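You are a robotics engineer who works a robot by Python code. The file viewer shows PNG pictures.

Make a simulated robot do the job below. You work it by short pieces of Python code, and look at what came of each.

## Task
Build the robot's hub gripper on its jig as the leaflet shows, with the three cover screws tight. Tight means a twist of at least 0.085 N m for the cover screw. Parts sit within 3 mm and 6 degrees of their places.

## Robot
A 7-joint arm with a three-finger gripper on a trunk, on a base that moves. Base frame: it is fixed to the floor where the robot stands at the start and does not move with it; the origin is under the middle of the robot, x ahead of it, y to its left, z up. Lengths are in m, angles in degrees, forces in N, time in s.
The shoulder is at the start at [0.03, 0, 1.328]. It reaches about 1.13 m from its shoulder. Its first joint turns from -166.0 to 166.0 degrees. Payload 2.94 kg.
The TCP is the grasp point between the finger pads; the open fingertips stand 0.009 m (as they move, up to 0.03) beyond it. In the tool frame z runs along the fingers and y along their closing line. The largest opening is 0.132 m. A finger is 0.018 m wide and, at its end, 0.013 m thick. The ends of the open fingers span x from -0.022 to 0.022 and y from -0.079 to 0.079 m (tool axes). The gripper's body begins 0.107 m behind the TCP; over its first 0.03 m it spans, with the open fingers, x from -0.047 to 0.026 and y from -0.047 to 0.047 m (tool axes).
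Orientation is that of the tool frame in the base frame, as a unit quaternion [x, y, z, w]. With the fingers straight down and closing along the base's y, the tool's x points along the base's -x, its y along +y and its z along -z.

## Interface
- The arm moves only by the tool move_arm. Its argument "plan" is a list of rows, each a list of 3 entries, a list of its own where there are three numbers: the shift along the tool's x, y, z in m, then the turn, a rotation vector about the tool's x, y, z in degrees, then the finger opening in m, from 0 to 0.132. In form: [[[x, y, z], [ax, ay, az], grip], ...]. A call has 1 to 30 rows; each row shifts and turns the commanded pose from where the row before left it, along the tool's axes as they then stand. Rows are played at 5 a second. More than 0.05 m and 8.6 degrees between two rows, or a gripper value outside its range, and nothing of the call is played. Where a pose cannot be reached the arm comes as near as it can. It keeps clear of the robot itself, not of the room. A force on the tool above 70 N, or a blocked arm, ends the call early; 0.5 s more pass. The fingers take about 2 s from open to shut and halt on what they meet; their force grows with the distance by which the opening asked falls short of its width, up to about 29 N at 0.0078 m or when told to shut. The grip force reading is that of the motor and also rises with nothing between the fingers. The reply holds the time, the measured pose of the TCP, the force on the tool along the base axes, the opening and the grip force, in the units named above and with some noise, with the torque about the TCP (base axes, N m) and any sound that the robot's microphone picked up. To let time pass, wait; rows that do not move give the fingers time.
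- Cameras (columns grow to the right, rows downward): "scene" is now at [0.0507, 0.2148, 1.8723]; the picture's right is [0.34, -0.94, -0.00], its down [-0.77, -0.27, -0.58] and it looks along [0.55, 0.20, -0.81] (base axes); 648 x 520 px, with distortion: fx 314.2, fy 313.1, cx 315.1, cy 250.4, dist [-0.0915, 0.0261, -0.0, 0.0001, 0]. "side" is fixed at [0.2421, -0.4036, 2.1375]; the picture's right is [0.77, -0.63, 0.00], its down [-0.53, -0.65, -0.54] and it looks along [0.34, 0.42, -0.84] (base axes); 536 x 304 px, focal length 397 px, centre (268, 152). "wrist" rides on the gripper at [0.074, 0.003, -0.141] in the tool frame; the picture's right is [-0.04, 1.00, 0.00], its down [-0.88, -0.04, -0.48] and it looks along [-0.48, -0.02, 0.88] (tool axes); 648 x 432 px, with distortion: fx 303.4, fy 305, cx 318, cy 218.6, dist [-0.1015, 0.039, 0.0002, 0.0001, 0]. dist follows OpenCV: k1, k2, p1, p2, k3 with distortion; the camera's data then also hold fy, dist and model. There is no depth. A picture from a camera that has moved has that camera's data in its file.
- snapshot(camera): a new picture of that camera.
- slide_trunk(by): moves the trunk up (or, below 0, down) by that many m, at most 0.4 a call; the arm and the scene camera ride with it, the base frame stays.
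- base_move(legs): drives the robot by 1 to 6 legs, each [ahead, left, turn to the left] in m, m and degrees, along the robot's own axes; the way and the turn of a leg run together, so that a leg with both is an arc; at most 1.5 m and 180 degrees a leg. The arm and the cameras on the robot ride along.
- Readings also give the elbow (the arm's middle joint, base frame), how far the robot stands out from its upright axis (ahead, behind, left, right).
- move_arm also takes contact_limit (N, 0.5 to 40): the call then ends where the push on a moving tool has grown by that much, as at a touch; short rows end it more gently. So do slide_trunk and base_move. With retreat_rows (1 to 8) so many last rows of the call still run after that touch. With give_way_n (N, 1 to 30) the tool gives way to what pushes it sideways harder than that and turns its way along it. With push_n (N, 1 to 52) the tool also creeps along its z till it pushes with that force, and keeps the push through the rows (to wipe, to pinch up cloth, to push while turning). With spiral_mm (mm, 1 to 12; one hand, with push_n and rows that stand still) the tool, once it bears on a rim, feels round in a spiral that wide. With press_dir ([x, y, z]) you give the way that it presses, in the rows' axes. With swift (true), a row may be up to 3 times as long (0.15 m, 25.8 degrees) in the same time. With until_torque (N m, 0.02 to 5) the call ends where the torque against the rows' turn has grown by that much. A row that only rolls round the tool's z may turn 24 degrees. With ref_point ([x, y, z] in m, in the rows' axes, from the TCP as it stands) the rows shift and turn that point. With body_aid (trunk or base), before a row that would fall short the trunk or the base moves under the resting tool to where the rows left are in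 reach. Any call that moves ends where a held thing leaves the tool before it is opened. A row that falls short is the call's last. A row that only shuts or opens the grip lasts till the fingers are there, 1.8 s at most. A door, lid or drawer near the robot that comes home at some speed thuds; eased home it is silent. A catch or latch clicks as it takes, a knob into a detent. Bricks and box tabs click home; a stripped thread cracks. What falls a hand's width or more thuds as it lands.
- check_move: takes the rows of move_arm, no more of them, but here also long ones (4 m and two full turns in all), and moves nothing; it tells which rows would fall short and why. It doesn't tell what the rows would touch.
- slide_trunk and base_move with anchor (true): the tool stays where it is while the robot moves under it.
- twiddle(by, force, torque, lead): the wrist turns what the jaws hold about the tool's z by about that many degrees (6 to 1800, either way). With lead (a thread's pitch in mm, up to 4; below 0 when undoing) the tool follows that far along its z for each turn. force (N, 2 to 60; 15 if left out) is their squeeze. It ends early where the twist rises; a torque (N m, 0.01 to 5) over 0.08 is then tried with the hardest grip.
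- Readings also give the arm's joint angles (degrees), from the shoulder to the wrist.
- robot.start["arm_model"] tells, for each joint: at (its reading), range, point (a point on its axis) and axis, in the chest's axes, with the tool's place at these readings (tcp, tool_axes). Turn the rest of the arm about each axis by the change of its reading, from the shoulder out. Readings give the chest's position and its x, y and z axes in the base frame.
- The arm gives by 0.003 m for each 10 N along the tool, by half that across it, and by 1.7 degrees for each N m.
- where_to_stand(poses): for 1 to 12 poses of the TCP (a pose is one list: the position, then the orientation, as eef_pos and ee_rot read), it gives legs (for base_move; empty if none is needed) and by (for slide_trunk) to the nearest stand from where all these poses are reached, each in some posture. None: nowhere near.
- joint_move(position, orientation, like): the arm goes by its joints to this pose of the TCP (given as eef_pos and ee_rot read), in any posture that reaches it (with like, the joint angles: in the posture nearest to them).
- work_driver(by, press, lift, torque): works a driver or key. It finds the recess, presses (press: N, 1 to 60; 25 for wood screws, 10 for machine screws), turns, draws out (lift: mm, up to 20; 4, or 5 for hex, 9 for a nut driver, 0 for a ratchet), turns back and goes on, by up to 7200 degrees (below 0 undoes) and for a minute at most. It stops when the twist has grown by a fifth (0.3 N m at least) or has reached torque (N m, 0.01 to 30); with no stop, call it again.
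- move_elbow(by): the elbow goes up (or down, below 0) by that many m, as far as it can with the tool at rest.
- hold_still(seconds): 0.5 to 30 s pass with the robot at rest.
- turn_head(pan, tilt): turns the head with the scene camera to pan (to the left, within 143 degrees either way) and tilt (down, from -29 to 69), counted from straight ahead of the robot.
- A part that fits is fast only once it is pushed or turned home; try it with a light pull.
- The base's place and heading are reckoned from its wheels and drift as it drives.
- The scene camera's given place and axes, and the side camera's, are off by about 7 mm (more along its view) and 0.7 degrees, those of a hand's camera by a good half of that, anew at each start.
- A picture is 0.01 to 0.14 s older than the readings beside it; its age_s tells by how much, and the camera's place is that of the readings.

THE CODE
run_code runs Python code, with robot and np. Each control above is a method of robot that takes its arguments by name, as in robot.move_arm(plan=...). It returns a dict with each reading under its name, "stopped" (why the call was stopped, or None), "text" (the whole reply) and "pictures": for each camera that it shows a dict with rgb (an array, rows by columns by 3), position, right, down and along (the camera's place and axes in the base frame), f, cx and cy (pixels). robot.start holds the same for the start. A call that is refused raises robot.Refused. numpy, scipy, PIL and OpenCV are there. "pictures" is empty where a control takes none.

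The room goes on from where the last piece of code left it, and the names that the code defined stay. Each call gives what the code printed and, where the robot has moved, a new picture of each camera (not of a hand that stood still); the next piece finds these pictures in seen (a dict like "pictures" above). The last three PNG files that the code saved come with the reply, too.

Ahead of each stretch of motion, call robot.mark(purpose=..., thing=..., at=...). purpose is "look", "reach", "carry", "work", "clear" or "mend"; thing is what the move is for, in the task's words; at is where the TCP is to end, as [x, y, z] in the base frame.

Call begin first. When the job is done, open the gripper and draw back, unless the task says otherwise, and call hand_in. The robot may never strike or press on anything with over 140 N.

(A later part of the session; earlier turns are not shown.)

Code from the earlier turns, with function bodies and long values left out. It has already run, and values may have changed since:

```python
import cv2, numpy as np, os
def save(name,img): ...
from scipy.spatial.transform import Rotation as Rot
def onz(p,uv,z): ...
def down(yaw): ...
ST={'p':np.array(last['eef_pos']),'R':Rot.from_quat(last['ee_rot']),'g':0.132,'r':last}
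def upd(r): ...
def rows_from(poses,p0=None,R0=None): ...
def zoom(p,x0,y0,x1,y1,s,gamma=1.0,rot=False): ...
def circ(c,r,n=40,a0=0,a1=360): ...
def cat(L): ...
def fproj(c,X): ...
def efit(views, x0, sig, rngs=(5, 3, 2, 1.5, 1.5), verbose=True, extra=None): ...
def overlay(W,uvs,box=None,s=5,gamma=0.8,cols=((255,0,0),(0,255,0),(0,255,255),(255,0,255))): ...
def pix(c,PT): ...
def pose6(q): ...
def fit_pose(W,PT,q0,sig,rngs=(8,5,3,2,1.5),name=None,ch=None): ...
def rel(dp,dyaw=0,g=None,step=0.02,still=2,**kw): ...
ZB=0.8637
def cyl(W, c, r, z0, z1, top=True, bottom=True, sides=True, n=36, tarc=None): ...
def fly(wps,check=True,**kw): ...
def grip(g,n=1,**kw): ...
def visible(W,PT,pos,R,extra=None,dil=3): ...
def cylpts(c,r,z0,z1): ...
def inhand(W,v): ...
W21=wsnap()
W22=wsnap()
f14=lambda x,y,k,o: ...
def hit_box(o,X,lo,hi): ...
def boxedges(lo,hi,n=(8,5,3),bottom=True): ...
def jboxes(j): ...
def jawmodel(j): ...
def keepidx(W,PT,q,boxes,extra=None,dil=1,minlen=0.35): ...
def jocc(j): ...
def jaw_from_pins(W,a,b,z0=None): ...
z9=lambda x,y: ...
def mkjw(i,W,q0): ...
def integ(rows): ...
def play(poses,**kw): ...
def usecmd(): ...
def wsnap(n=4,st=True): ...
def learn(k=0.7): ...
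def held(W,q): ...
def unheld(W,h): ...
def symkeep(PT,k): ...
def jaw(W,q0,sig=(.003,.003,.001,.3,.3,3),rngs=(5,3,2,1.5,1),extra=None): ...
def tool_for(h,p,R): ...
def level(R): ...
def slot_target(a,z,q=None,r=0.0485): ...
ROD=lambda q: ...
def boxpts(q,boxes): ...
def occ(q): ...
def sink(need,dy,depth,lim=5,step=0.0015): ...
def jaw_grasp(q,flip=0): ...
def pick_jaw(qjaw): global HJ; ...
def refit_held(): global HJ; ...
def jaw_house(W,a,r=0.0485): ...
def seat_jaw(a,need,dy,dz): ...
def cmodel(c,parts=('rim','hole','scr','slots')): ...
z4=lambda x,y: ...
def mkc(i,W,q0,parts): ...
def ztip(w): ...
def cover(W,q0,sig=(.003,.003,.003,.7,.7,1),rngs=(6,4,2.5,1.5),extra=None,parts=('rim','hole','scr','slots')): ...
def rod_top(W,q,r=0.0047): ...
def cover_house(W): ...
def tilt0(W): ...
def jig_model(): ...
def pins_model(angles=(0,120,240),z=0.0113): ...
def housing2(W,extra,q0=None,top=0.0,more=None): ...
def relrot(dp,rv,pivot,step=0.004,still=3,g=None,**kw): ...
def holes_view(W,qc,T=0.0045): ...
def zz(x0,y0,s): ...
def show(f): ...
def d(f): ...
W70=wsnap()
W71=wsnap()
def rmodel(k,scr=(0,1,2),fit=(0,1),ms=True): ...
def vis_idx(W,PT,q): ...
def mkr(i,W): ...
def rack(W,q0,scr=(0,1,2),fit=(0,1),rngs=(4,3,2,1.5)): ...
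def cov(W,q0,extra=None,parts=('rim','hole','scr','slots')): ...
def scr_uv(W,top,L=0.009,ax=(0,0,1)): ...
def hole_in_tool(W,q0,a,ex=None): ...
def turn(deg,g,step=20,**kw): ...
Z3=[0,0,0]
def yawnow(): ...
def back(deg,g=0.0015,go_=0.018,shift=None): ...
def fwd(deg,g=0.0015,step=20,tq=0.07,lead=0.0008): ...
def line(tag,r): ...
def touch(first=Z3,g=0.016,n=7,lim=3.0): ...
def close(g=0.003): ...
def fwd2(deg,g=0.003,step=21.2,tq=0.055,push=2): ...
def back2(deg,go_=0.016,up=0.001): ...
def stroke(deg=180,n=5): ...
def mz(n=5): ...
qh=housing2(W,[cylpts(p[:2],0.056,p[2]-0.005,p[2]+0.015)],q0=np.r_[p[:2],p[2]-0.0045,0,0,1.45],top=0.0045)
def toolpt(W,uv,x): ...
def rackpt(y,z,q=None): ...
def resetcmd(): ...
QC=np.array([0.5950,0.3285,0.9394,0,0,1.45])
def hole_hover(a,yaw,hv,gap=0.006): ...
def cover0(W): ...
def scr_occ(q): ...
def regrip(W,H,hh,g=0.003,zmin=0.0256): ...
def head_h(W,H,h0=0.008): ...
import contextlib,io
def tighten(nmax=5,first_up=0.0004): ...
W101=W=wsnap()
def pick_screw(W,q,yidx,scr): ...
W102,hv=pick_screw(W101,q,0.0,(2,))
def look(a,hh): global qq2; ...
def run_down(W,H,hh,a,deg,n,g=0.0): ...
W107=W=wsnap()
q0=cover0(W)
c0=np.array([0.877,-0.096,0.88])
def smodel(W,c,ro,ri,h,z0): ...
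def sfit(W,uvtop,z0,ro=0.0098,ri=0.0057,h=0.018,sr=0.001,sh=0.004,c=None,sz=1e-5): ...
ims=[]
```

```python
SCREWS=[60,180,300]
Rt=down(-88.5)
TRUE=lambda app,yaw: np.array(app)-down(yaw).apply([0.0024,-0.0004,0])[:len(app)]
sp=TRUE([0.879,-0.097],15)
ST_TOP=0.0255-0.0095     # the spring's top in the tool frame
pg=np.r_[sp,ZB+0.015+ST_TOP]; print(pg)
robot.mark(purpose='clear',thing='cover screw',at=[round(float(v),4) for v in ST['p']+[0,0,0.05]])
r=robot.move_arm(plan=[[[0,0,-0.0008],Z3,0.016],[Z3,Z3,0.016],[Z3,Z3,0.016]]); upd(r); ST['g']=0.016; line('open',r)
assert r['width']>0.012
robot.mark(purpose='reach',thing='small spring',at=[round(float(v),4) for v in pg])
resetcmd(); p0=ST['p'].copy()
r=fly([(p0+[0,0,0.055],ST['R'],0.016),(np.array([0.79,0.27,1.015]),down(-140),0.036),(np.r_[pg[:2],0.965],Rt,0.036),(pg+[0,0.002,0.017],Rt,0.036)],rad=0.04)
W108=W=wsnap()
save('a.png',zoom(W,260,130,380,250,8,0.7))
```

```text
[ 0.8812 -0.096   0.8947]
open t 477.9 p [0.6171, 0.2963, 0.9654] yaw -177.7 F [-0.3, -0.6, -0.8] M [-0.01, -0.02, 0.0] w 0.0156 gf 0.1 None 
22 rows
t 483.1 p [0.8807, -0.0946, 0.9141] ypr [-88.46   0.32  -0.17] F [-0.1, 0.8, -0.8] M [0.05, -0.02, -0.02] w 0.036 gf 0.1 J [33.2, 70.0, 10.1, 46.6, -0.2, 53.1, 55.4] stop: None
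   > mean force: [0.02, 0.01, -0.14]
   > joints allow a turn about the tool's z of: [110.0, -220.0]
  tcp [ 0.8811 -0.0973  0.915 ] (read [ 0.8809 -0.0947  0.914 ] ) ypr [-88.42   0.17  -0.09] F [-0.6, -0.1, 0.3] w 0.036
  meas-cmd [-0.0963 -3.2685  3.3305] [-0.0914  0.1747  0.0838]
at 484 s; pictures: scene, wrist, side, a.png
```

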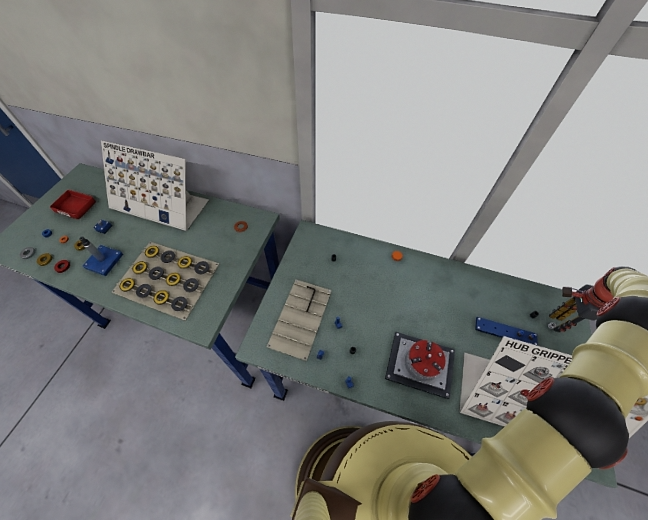

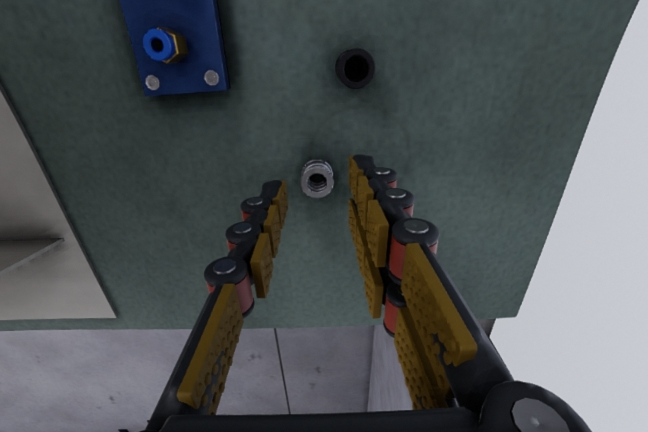

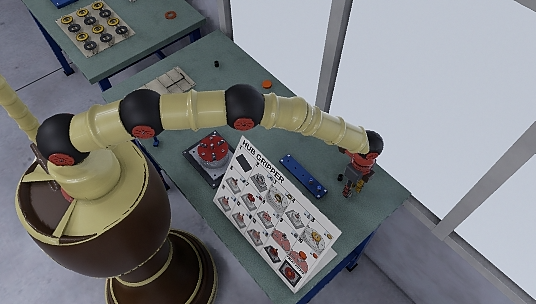

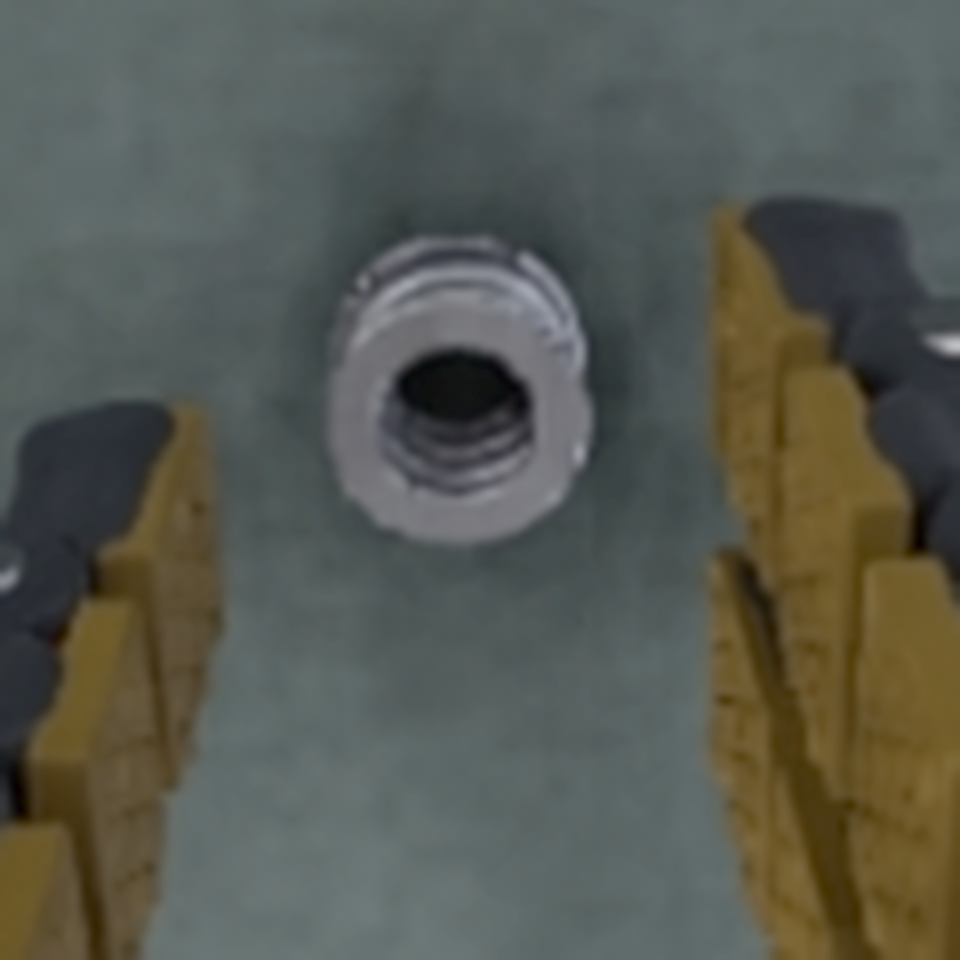

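```python
x=sfit(W,(317.5,181.5),ZB+0.0005,ro=0.0103,ri=0.0061,h=0.015,sr=0.0002,sh=0.0005,sz=0.001)
top=np.r_[x[:2],x[4]+x[5]]; tv=W['tR'].inv().apply(top-W['tp']); print(tv*1000)
TS=np.array([0.0024,-0.0002,0.0158])
resetcmd()
r=rel(W['tR'].apply(tv-TS),g=0.032,step=0.007,still=1)
W109=W=wsnap()
x=sfit(W,None,ZB+0.0005,ro=0.0103,ri=0.0061,h=0.015,sr=0.0002,sh=0.0005,sz=0.001,c=x[:2])
top=np.r_[x[:2],x[4]+x[5]]; tv=W['tR'].inv().apply(top-W['tp']); print(tv*1000)
save('a.png',overlay(W,[sfit.uv],(260,140,380,250),8,0.7))
```

```text
edges 84 of 84 median |res| 0.20 px
[ 0.8798 -0.0925  0.0104  0.0059  0.0149  0.8642]
[ 4.8072 -1.0498 35.8815]
t 484.6 p [0.8803, -0.0934, 0.8933] ypr [-88.46   0.32  -0.33] F [0.4, -0.2, -0.5] M [0.0, -0.01, -0.01] w 0.0319 gf 0.0 J [33.0, 72.0, 10.2, 45.3, -0.5, 52.1, 55.8] stop: None
   > joints allow a turn about the tool's z of: [110.0, -220.0]
  tcp [ 0.8808 -0.0942  0.8933] (read [ 0.8801 -0.0934  0.8938] ) ypr [-88.43   0.28  -0.35] F [0.7, 0.8, 0.0] w 0.0319
  meas-cmd [ 0.7081  0.7128 -1.6733] [-0.2608  0.1035 -0.0126]
   edges 83 of 84 median |res| 0.18 px
[ 0.8793 -0.0911  0.0103  0.0061  0.015   0.8642]
[ 3.2136 -1.417  14.0935]
at 486 s; pictures: scene, wrist, side, a.png
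```

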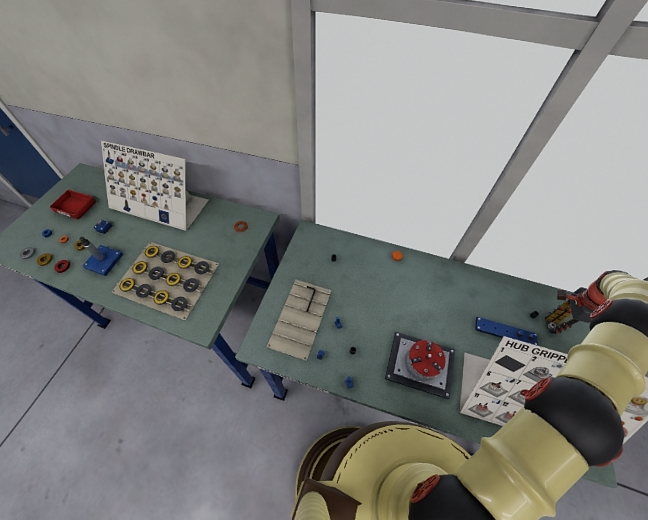

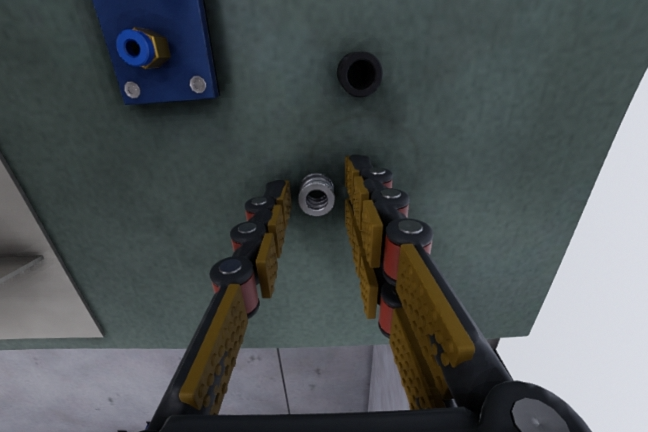

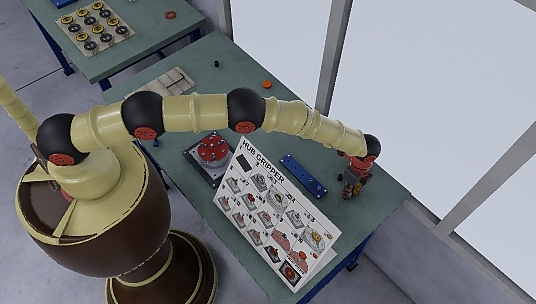

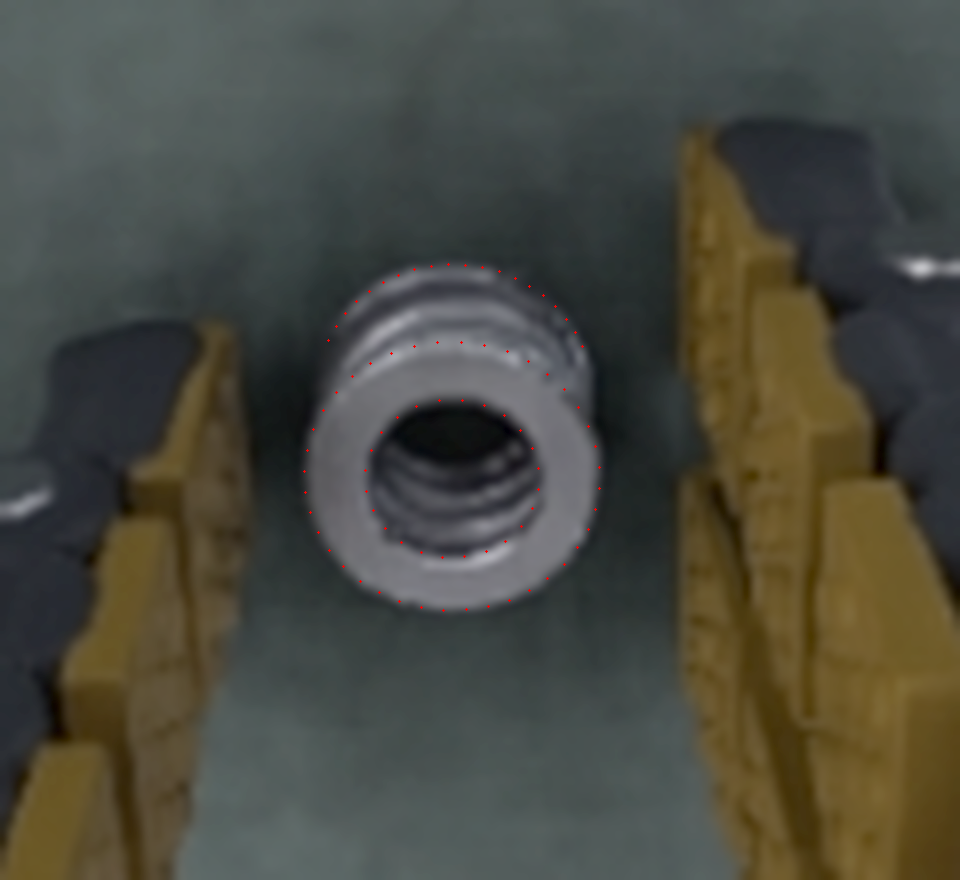

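```python
g=0.014
r=grip(g,3)
assert 0.016<r['width']<0.022
W110=W=wsnap()
def sheld(W,tv0,h=0.015):
    top=inhand(W,tv0)
    PT=visible(W,cat([circ((0,0,0),0.0103,48),circ((0,0,0),0.0061,32)]),top,Rot.identity(),None,1)
    q=fit_pose(W,PT,np.r_[top,0,0,0],(0.003,0.003,0.0003,.001,.001,.001),(4,3,2,1.5)); sheld.uv=fit_pose.uv
    return W['tR'].inv().apply(q[:3]-W['tp'])
tv=sheld(W,np.r_[0.0028,-0.0002,tv[2]]); print(tv*1000)
save('a.png',overlay(W,[sheld.uv],(270,150,370,240),7,0.7))
rodtop=np.r_[QC[:2],QC[2]+0.0225]+Rt.apply([0.0024,-0.0004,0])
ph=rodtop+[0,0,0.008]-Rt.apply(tv+[0,0,0.015]); print(ph)
robot.mark(purpose='carry',thing='small spring',at=[round(float(v),4) for v in ph-[0,0,0.030]])
p0=ST['p'].copy()
r=fly([(p0+[0,0,0.07],ST['R'],g),(np.array([0.80,0.28,1.025]),Rt,g),(np.r_[ph[:2],1.028],Rt,g),(ph,Rt,g)],rad=0.03)
W111=W=wsnap()
tv=sheld(W,tv); print(tv*1000)
q0=cover0(W); qq2,H,h1,h2_=hole_in_tool(W,q0,0,scr_occ(q0))
save('b.png',overlay(W,[sheld.uv,cover.uv],(220,80,420,280),5,0.7))
```

```text
t 487.5 p [0.8815, -0.0918, 0.8948] ypr [-88.54   0.32  -0.17] F [-0.1, -0.5, 0.0] M [-0.01, -0.03, 0.02] w 0.0197 gf 16.6 J [33.1, 71.9, 10.2, 45.4, -0.3, 52.1, 55.6] stop: None
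   > mean force: [0.08, -0.07, 0.13]
   > joints allow a turn about the tool's z of: [110.0, -220.0]
  tcp [ 0.8803 -0.0931  0.8935] (read [ 0.8815 -0.0918  0.8948] ) ypr [-88.48   0.23  -0.23] F [-0.7, -1.0, 0.9] w 0.0197
  meas-cmd [ 0.1676  1.8129 -1.4356] [-0.1382  0.0514 -0.0642]
   edges 61 of 61 median |res| 0.21 px
[ 3.1996 -0.2334 14.1504]
[0.5949 0.3277 0.9991]
21 rows
t 493.1 p [0.5958, 0.3274, 0.9986] ypr [-88.38  -0.24  -0.08] F [0.1, -0.6, 0.5] M [0.01, 0.01, 0.0] w 0.0197 gf 16.7 J [2.5, 10.9, 39.3, 115.8, 0.1, 13.5, 85.8] stop: None
   > mean force: [0.06, 0.18, -0.44]
   > joints allow a turn about the tool's z of: [80.0, -250.0]
  tcp [0.5957 0.3264 0.9984] (read [0.5957 0.3274 0.9986] ) ypr [-88.41  -0.28  -0.06] F [0.6, 0.2, 0.3] w 0.0197
  meas-cmd [ 1.6068  1.1074 -2.8585] [-0.1988 -0.2246  0.0244]
   edges 61 of 61 median |res| 0.20 px
[ 3.2282 -0.2905 14.0891]
   edges 77 of 78 median |res| 0.20 px
  cover [0.5948 0.3306 0.9404 0.147  0.3709 1.9615]
   edges 75 of 75 median |res| 0.13 px
   edges 75 of 75 median |res| 0.13 px
  housing [0.5945 0.3308 0.9337 0.1689 0.3427 1.4964] sd [0.0002 0.0001 0.0003 0.0983 0.0978 0.0632]
  hole (cover) [ 4.5914 40.1595 58.4386]  (flange) [ 4.4549 39.8753 60.58  ]
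at 494 s; pictures: scene, wrist, side, a.png, b.png
```

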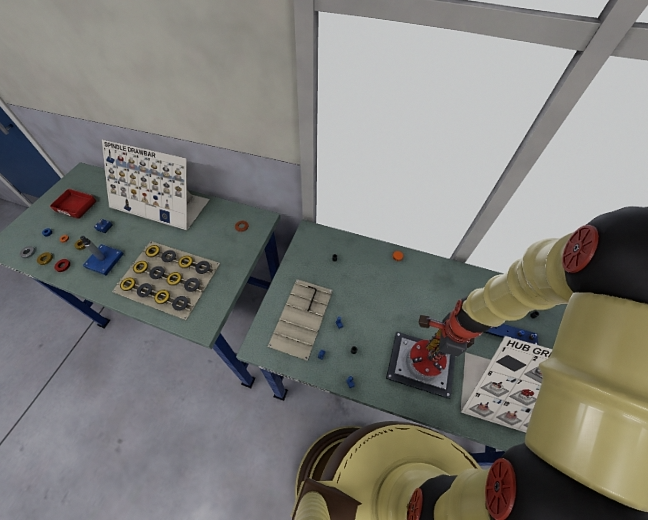

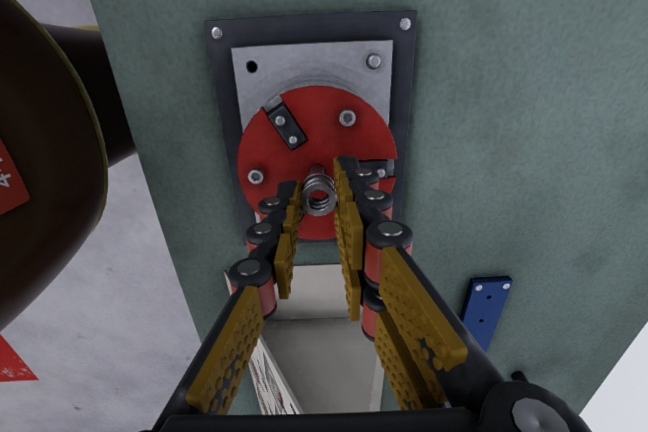

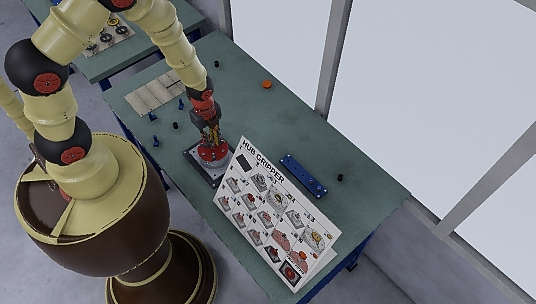

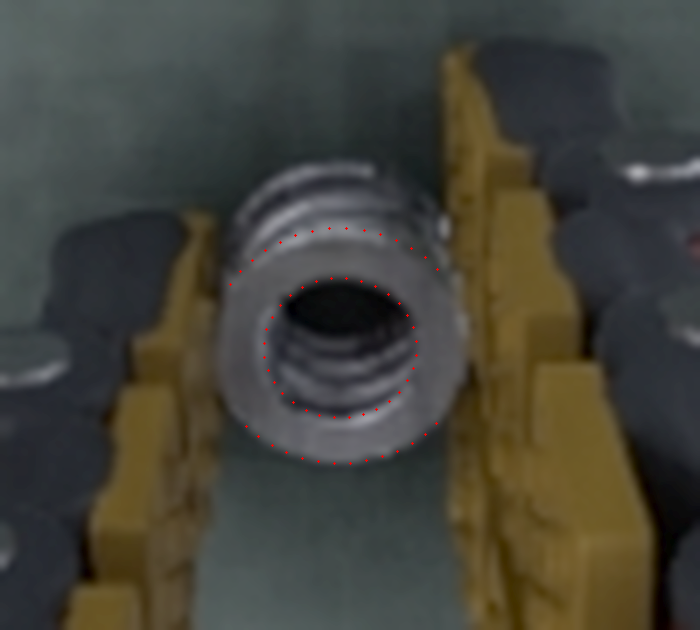

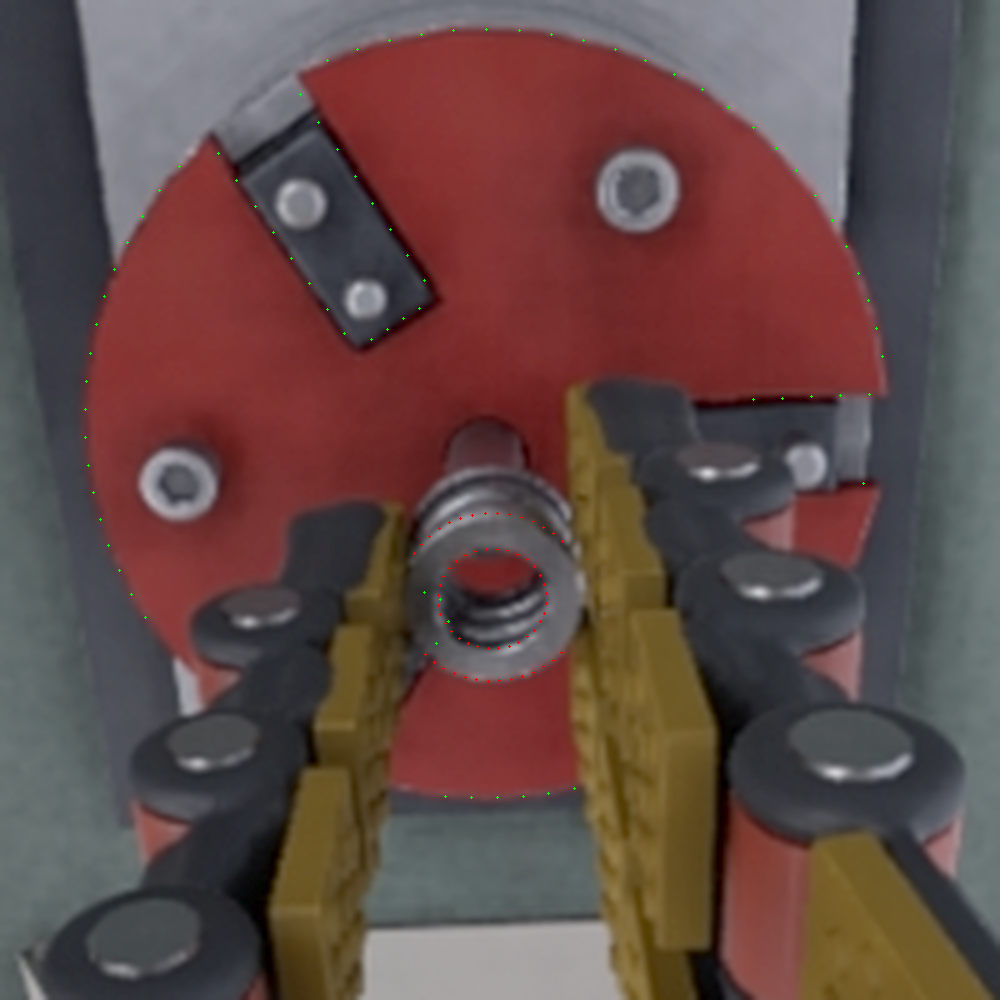

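```python
def axis_in_tool(W,h):
    # point on the assembly's axis, h over the cover, from both fits
    global qq2,qh
    with contextlib.redirect_stdout(io.StringIO()):
        q0=cover0(W); q0[3:5]=tilt0(W); p,R=pose6(q0)
        qh=housing2(W,[cylpts(p[:2],0.056,p[2]-0.005,p[2]+0.015)]+EXTRA(W),q0=np.r_[p[:2],p[2]-0.0055,0,0,1.45],top=0.0045)
        q0[:2]=qh[:2]
        qq2=cover(W,q0,sig=(0.003,0.003,0.003,0.15,0.15,1),extra=[cylpts(p[:2],0.0055,p[2],p[2]+0.024)]+scr_occ(q0)+EXTRA(W),parts=('rim','slots'))
    p,R=pose6(qq2); a=W['tR'].inv().apply(p+R.apply([0,0,h])-W['tp'])
    p,R=pose6(qh); b=W['tR'].inv().apply(p+R.apply([0,0,h+0.0059])-W['tp'])
    print('  axis (cover)',a*1000,'(flange)',b*1000); return (a+b)/2
EXTRA=lambda W:[np.array([inhand(W,v) for v in cylpts(tv[:2],0.0108,tv[2],tv[2]+0.015)])]
a=axis_in_tool(W,0.0225)
e=a-(tv+[0,0,0.015]); print(e*1000)
r=rel(W['tR'].apply(e-[0,0,0.0025]),step=0.003,still=2)
W112=W=wsnap(); tv=sheld(W,tv); a=axis_in_tool(W,0.0225); e=a-(tv+[0,0,0.015]); print(e*1000)
save('b.png',overlay(W,[sheld.uv,cover.uv],(220,80,420,280),5,0.7))
```

```text
axis (cover) [ 4.2337 -0.7583 35.4192] (flange) [ 4.4172 -1.0667 36.2358]
[ 1.0972 -0.622   6.7384]
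t 494.4 p [0.5954, 0.3291, 0.9942] ypr [-88.38  -0.24  -0.08] F [-0.3, 0.0, -1.2] M [-0.03, 0.01, 0.0] w 0.0197 gf 17.4 J [2.3, 11.2, 39.6, 115.8, 0.0, 12.9, 86.1] stop: None
   > mean force: [0.28, -0.14, 0.11]
   > joints allow a turn about the tool's z of: [80.0, -260.0]
  tcp [0.5943 0.327  0.9955] (read [0.5953 0.3291 0.9942] ) ypr [-88.39  -0.3   -0.02] F [-0.8, 0.3, 0.1] w 0.0197
  meas-cmd [ 0.8388  0.6265 -1.4803] [-0.1541 -0.2502  0.0408]
   edges 61 of 61 median |res| 0.19 px
  axis (cover) [ 2.7016  0.606  31.7006] (flange) [ 2.8653  0.3089 32.5591]
[-0.5012  0.7485  3.1138]
at 495 s; pictures: scene, wrist, side, b.png
```

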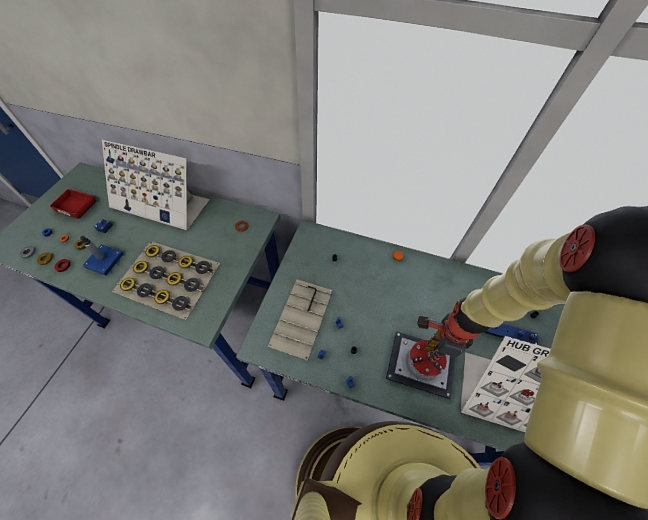

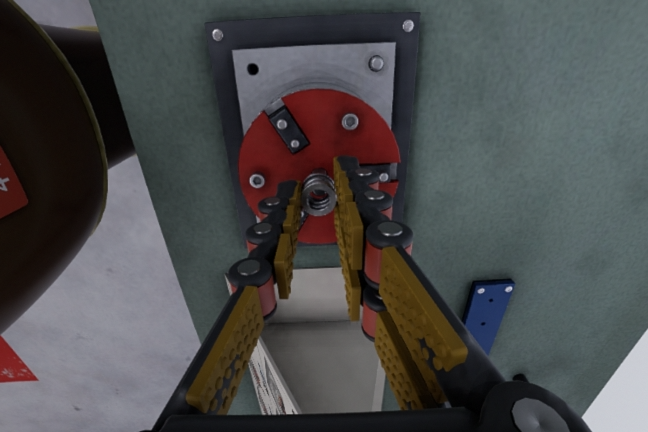

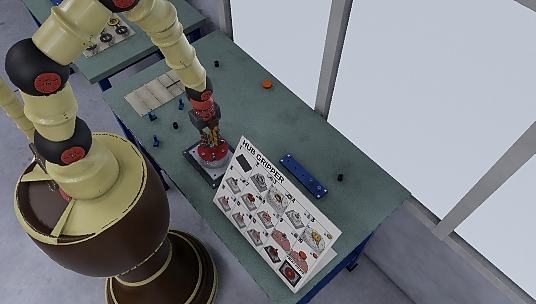

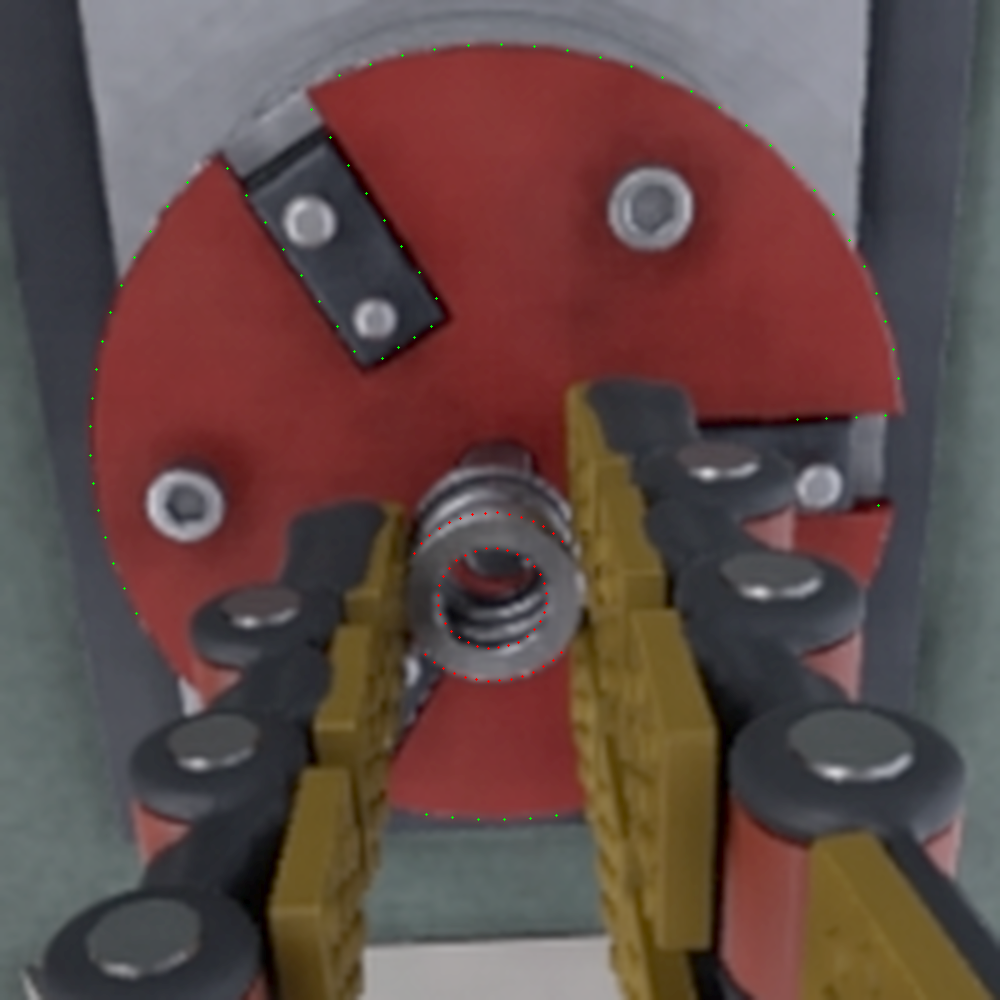

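```python
need=W['tR'].apply([-0.0003,0.0005,0]); need[2]=0
r=sink(need,0,0.028,lim=3.5,step=0.0025)
W113=W=wsnap(); tv=sheld(W,tv); a=axis_in_tool(W,0.0); e=a-(tv+[0,0,0.015]); print(tv*1000,e*1000)
save('b.png',overlay(W,[sheld.uv,cover.uv],(200,80,440,300),4,0.7))
```

```text
t 498.1 p [0.5943, 0.3296, 0.9706] ypr [-88.38  -0.32   0.  ] F [-0.8, -1.0, 1.0] M [0.02, -0.05, 0.0] w 0.0197 gf 16.8 J [2.4, 14.0, 41.3, 114.0, 0.0, 10.2, 86.0] stop: stopped in row 13: the force on the tool changed by as much as was asked; the commanded pose now lies on the row's line, as far along as the tool got
   > joints allow a turn about the tool's z of: [80.0, -260.0]
   > stopped in row 13: the force on the tool changed by as much as was asked; the commanded pose now lies on the row's line, as far along as the tool got
  tcp [0.5946 0.3278 0.9709] (read [0.5943 0.3296 0.9706] ) ypr [-88.43  -0.19   0.08] F [1.2, 0.3, 1.1] w 0.0197
  meas-cmd [0.7257 1.5814 0.298 ] [-0.0545 -0.1353  0.0052]
   edges 59 of 61 median |res| 0.34 px
  axis (cover) [ 3.1122  0.3981 30.2639] (flange) [ 3.4143  0.0193 30.313 ]
[ 3.3988 -0.1186 13.8178] [-0.1355  0.3273  1.4706]
at 499 s; pictures: scene, wrist, side, b.png
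```

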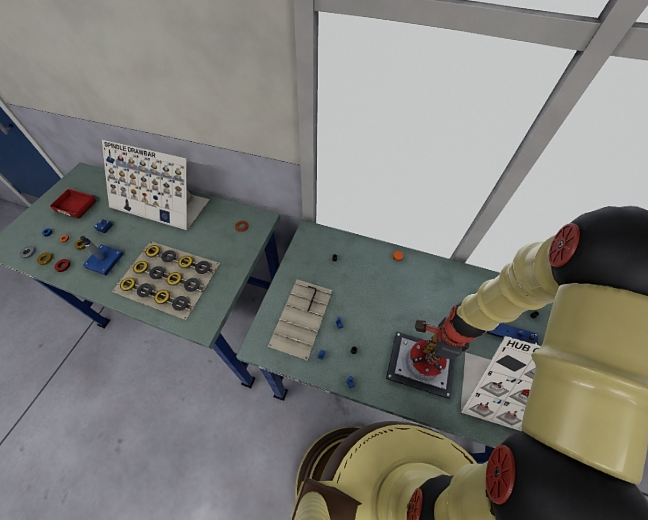

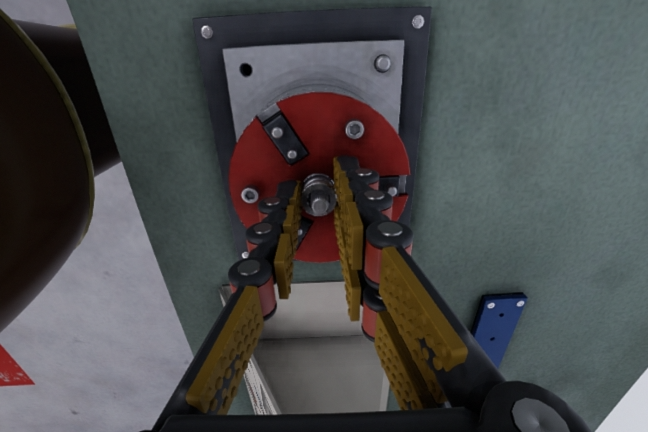

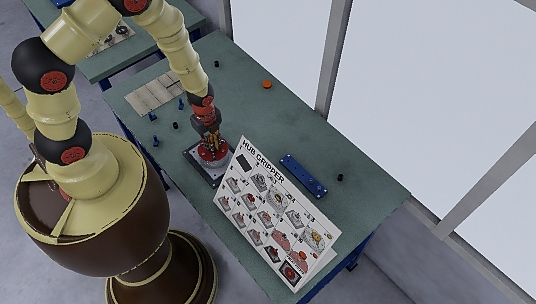

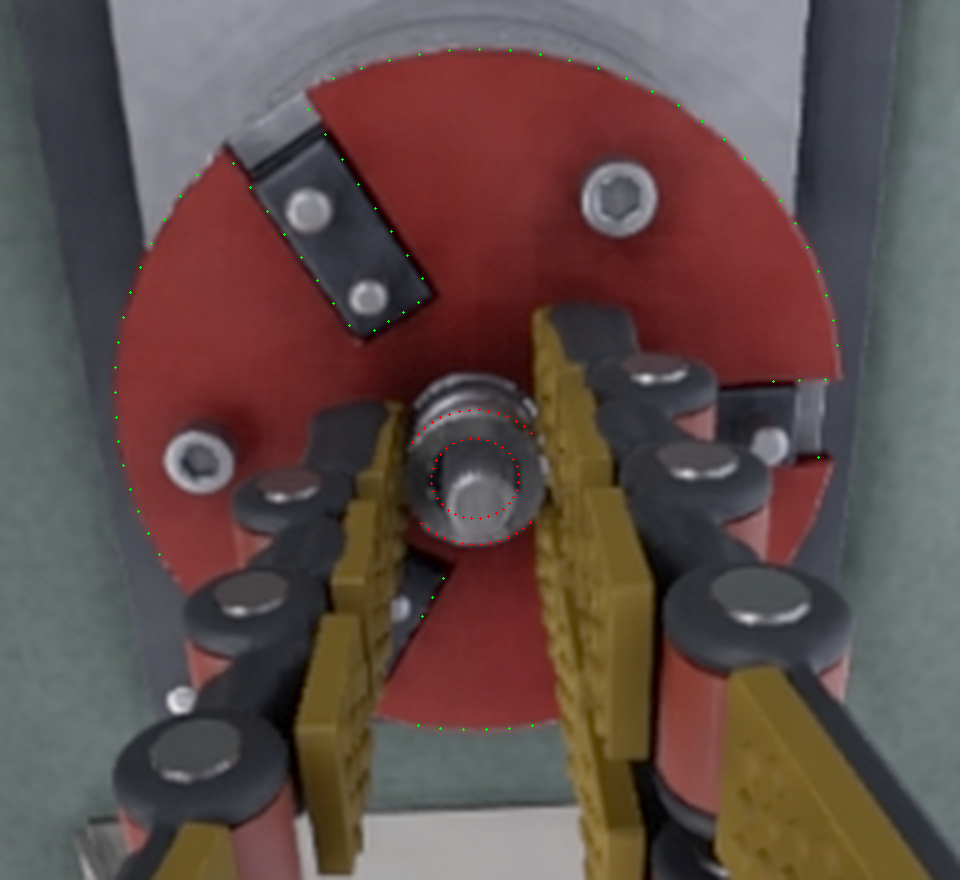

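```python
c0=np.array([0.99,0.487,0.87])
ims=[]
for n in ('WCAP','W92','W91','W93','W50','W44'):
    W_=globals()[n]; uv=fproj(W_,c0[None])[0].round().astype(int); 
    x0=int(np.clip(uv[0]-45,0,558)); y0=int(np.clip(uv[1]-45,0,342)); print(n,uv,x0,y0)
    ims.append(zoom(W_,x0,y0,x0+90,y0+90,5,0.7))
save('a.png',np.vstack([np.hstack(ims[:3]),np.hstack(ims[3:])]))
import os; print([f for f in os.listdir('.') if f.endswith('png')][:80])
```

```text
WCAP [147 187] 102 142
W92 [579 346] 534 301
W91 [519 380] 474 335
W93 [575 416] 530 342
W50 [189 291] 144 246
W44 [393 370] 348 325
['a.png', 'c.png', 'b.png']
at 499 s; pictures: a.png
```

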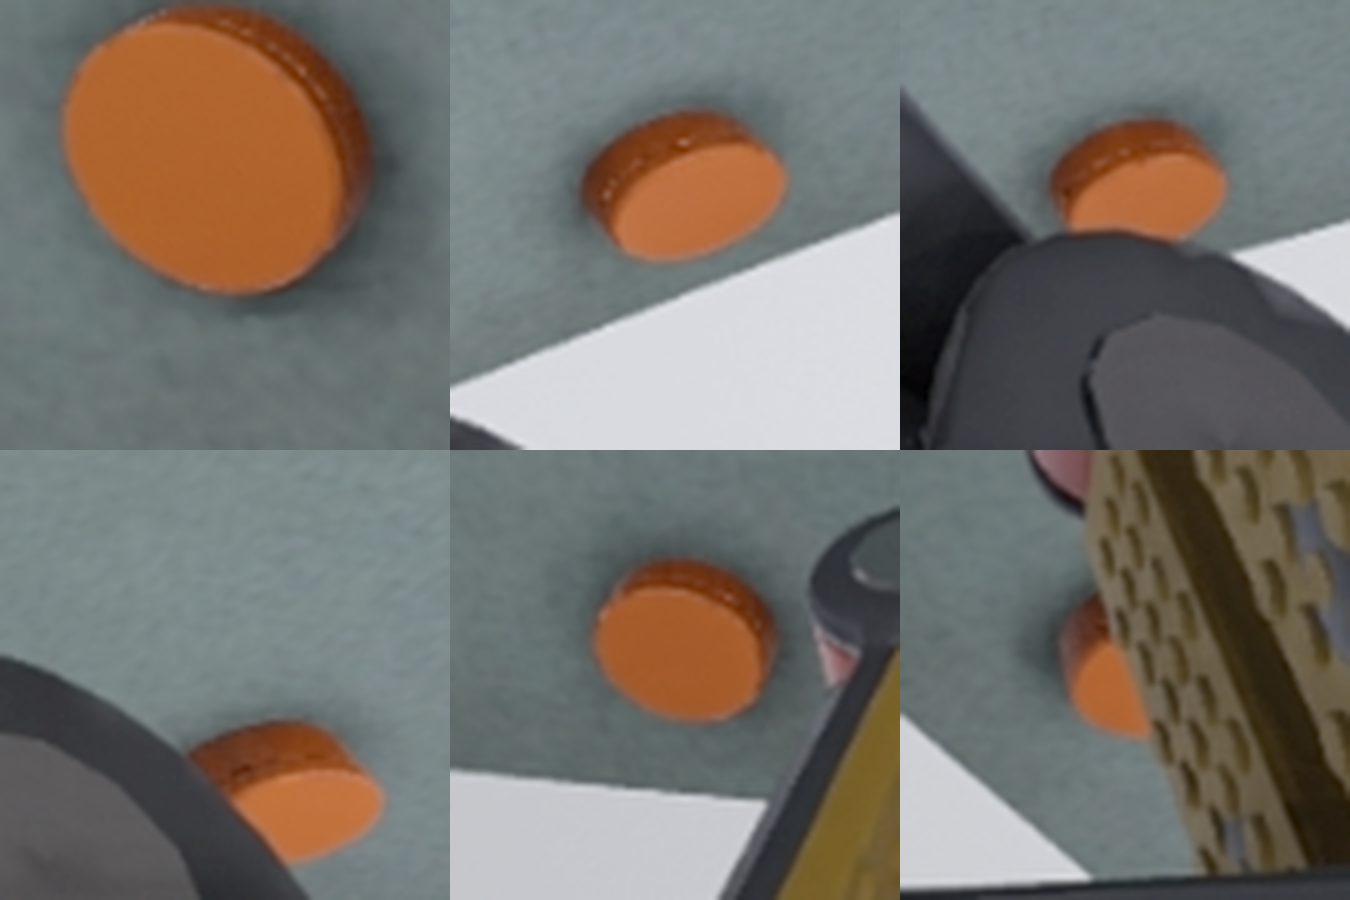

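```python
def cfit(W,c,r=0.0175,h=0.011,z0=ZB,sr=0.002,sh=0.003,sz=1e-5,sc=0.004,rngs=(5,3,2,1.5),vis=True,sides=True):
    PT0=cyl(W,np.array(c),r,z0,z0+h,sides=sides)
    ok=vis_idx(W,PT0,np.zeros(6)) if vis else np.ones(len(PT0[0]),bool)
    def fn(x):
        PT=cyl(W,x[:2],x[2],x[4],x[4]+x[3],sides=sides); return pix(W,tuple(a[ok] for a in PT))
    x=efit([(W,fn)],np.r_[c,r,h,z0],(sc,sc,sr,sh,sz),rngs); cfit.uv=fn(x)[0]; print('  cyl',x); return x
ims=[]
for n,uv in (('WCAP',(102+203/5,142+158/5)),('W92',(534+249/5,301+202/5)),('W50',(144+230/5,246+205/5))):
    W_=globals()[n]; c=onz(W_,uv,ZB+0.011)[:2]; x=cfit(W_,c,vis=False)
    ims.append(overlay(W_,[cfit.uv],(int(uv[0]-42),int(uv[1]-42),int(uv[0]+42),int(uv[1]+42)),5,0.7))
save('a.png',np.hstack(ims))
for yaw in (-88.5,-28.5,31.5):
    print(yaw,robot.check_move(plan=rows_from([(ST['p']+[0,0,0.05],ST['R'],0.03),(np.array([0.99,0.485,0.97]),down(yaw),0.05),(np.array([0.99,0.485,0.89]),down(yaw),0.05)]))['text'])
```

```text
edges 64 of 64 median |res| 0.10 px
  cyl [0.9816 0.4828 0.0213 0.0001 0.8637]
   edges 64 of 64 median |res| 0.17 px
  cyl [0.9771 0.4916 0.0199 0.0106 0.8637]
   edges 64 of 64 median |res| 0.22 px
  cyl [0.9891 0.4851 0.0206 0.0006 0.8637]
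-88.5 every row is in reach
-28.5 every row is in reach
31.5 every row is in reach
at 499 s; pictures: scene, wrist, side, a.png
```

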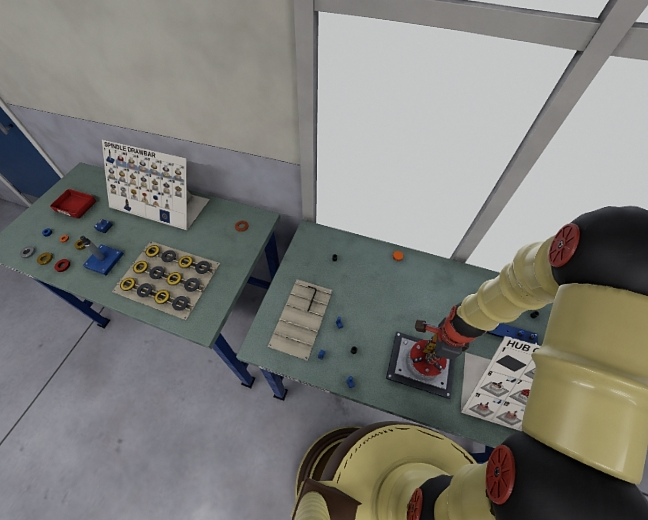

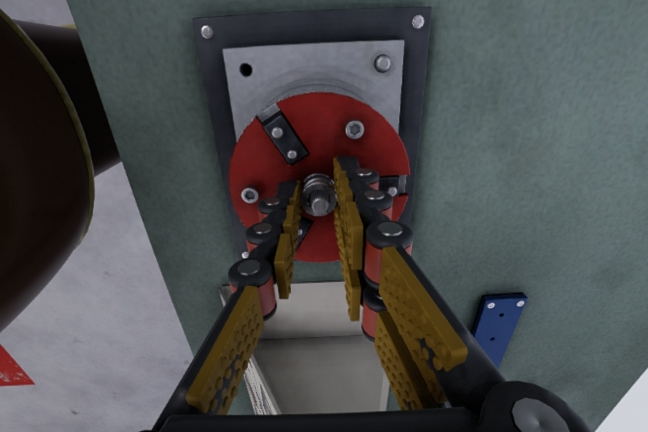

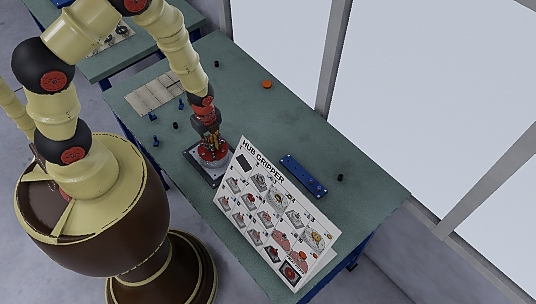

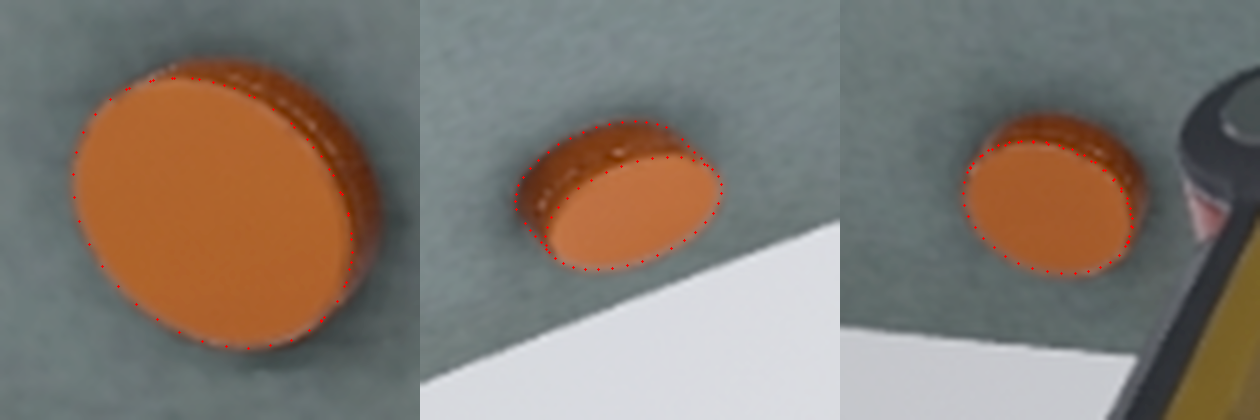

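```python
Rt=down(-20)
cp=TRUE([0.9785,0.489],-30)
TC=np.array([0.0024,-0.0004,0.0172])
pg=np.r_[cp,ZB+0.0106+TC[2]]; print(pg)
robot.mark(purpose='clear',thing='small spring',at=[round(float(v),4) for v in ST['p']+[0,0,0.045]])
r=grip(0.026,2); assert r['width']>0.024
robot.mark(purpose='reach',thing='cap',at=[round(float(v),4) for v in pg])
p0=ST['p'].copy()
r=fly([(p0+[0,0,0.05],ST['R'],0.026),(np.array([0.80,0.41,1.015]),down(-50),0.056),(np.r_[pg[:2],0.96],Rt,0.056),(pg+[0,0,0.018],Rt,0.056)],rad=0.035)
W114=W=wsnap()
uv=fproj(W,np.array([[0.9785,0.489,ZB+0.0106]]))[0]
save('a.png',zoom(W,240,120,400,260,6,0.7)); print(uv)
```

```text
[0.9808 0.4881 0.8915]
t 499.6 p [0.5947, 0.3295, 0.9707] ypr [-88.38  -0.24  -0.08] F [1.5, 0.4, -0.4] M [-0.04, -0.03, 0.03] w 0.0256 gf 0.0 J [2.4, 14.0, 41.2, 114.0, -0.2, 10.3, 86.2] stop: None
   > mean force: [0.14, -0.38, 0.42]
   > joints allow a turn about the tool's z of: [80.0, -260.0]
18 rows
t 503.7 p [0.9825, 0.4873, 0.9079] ypr [-20.04   0.29  -0.3 ] F [0.7, -0.5, 0.6] M [-0.01, 0.01, -0.02] w 0.0556 gf 0.1 J [-10.5, 66.4, 14.6, 48.3, -0.1, 50.6, 30.6] stop: None
   > mean force: [-0.18, 0.3, -0.38]
   > joints allow a turn about the tool's z of: [140.0, -200.0]
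  tcp [0.9829 0.4861 0.9087] (read [0.9824 0.4873 0.9079] ) ypr [-19.99   0.28  -0.3 ] F [-0.3, -0.2, 1.0] w 0.0556
  meas-cmd [2.9957 1.428  0.022 ] [-0.5142  0.0876  0.0656]
[320.6962 182.7035]
at 504 s; pictures: scene, wrist, side, a.png
```

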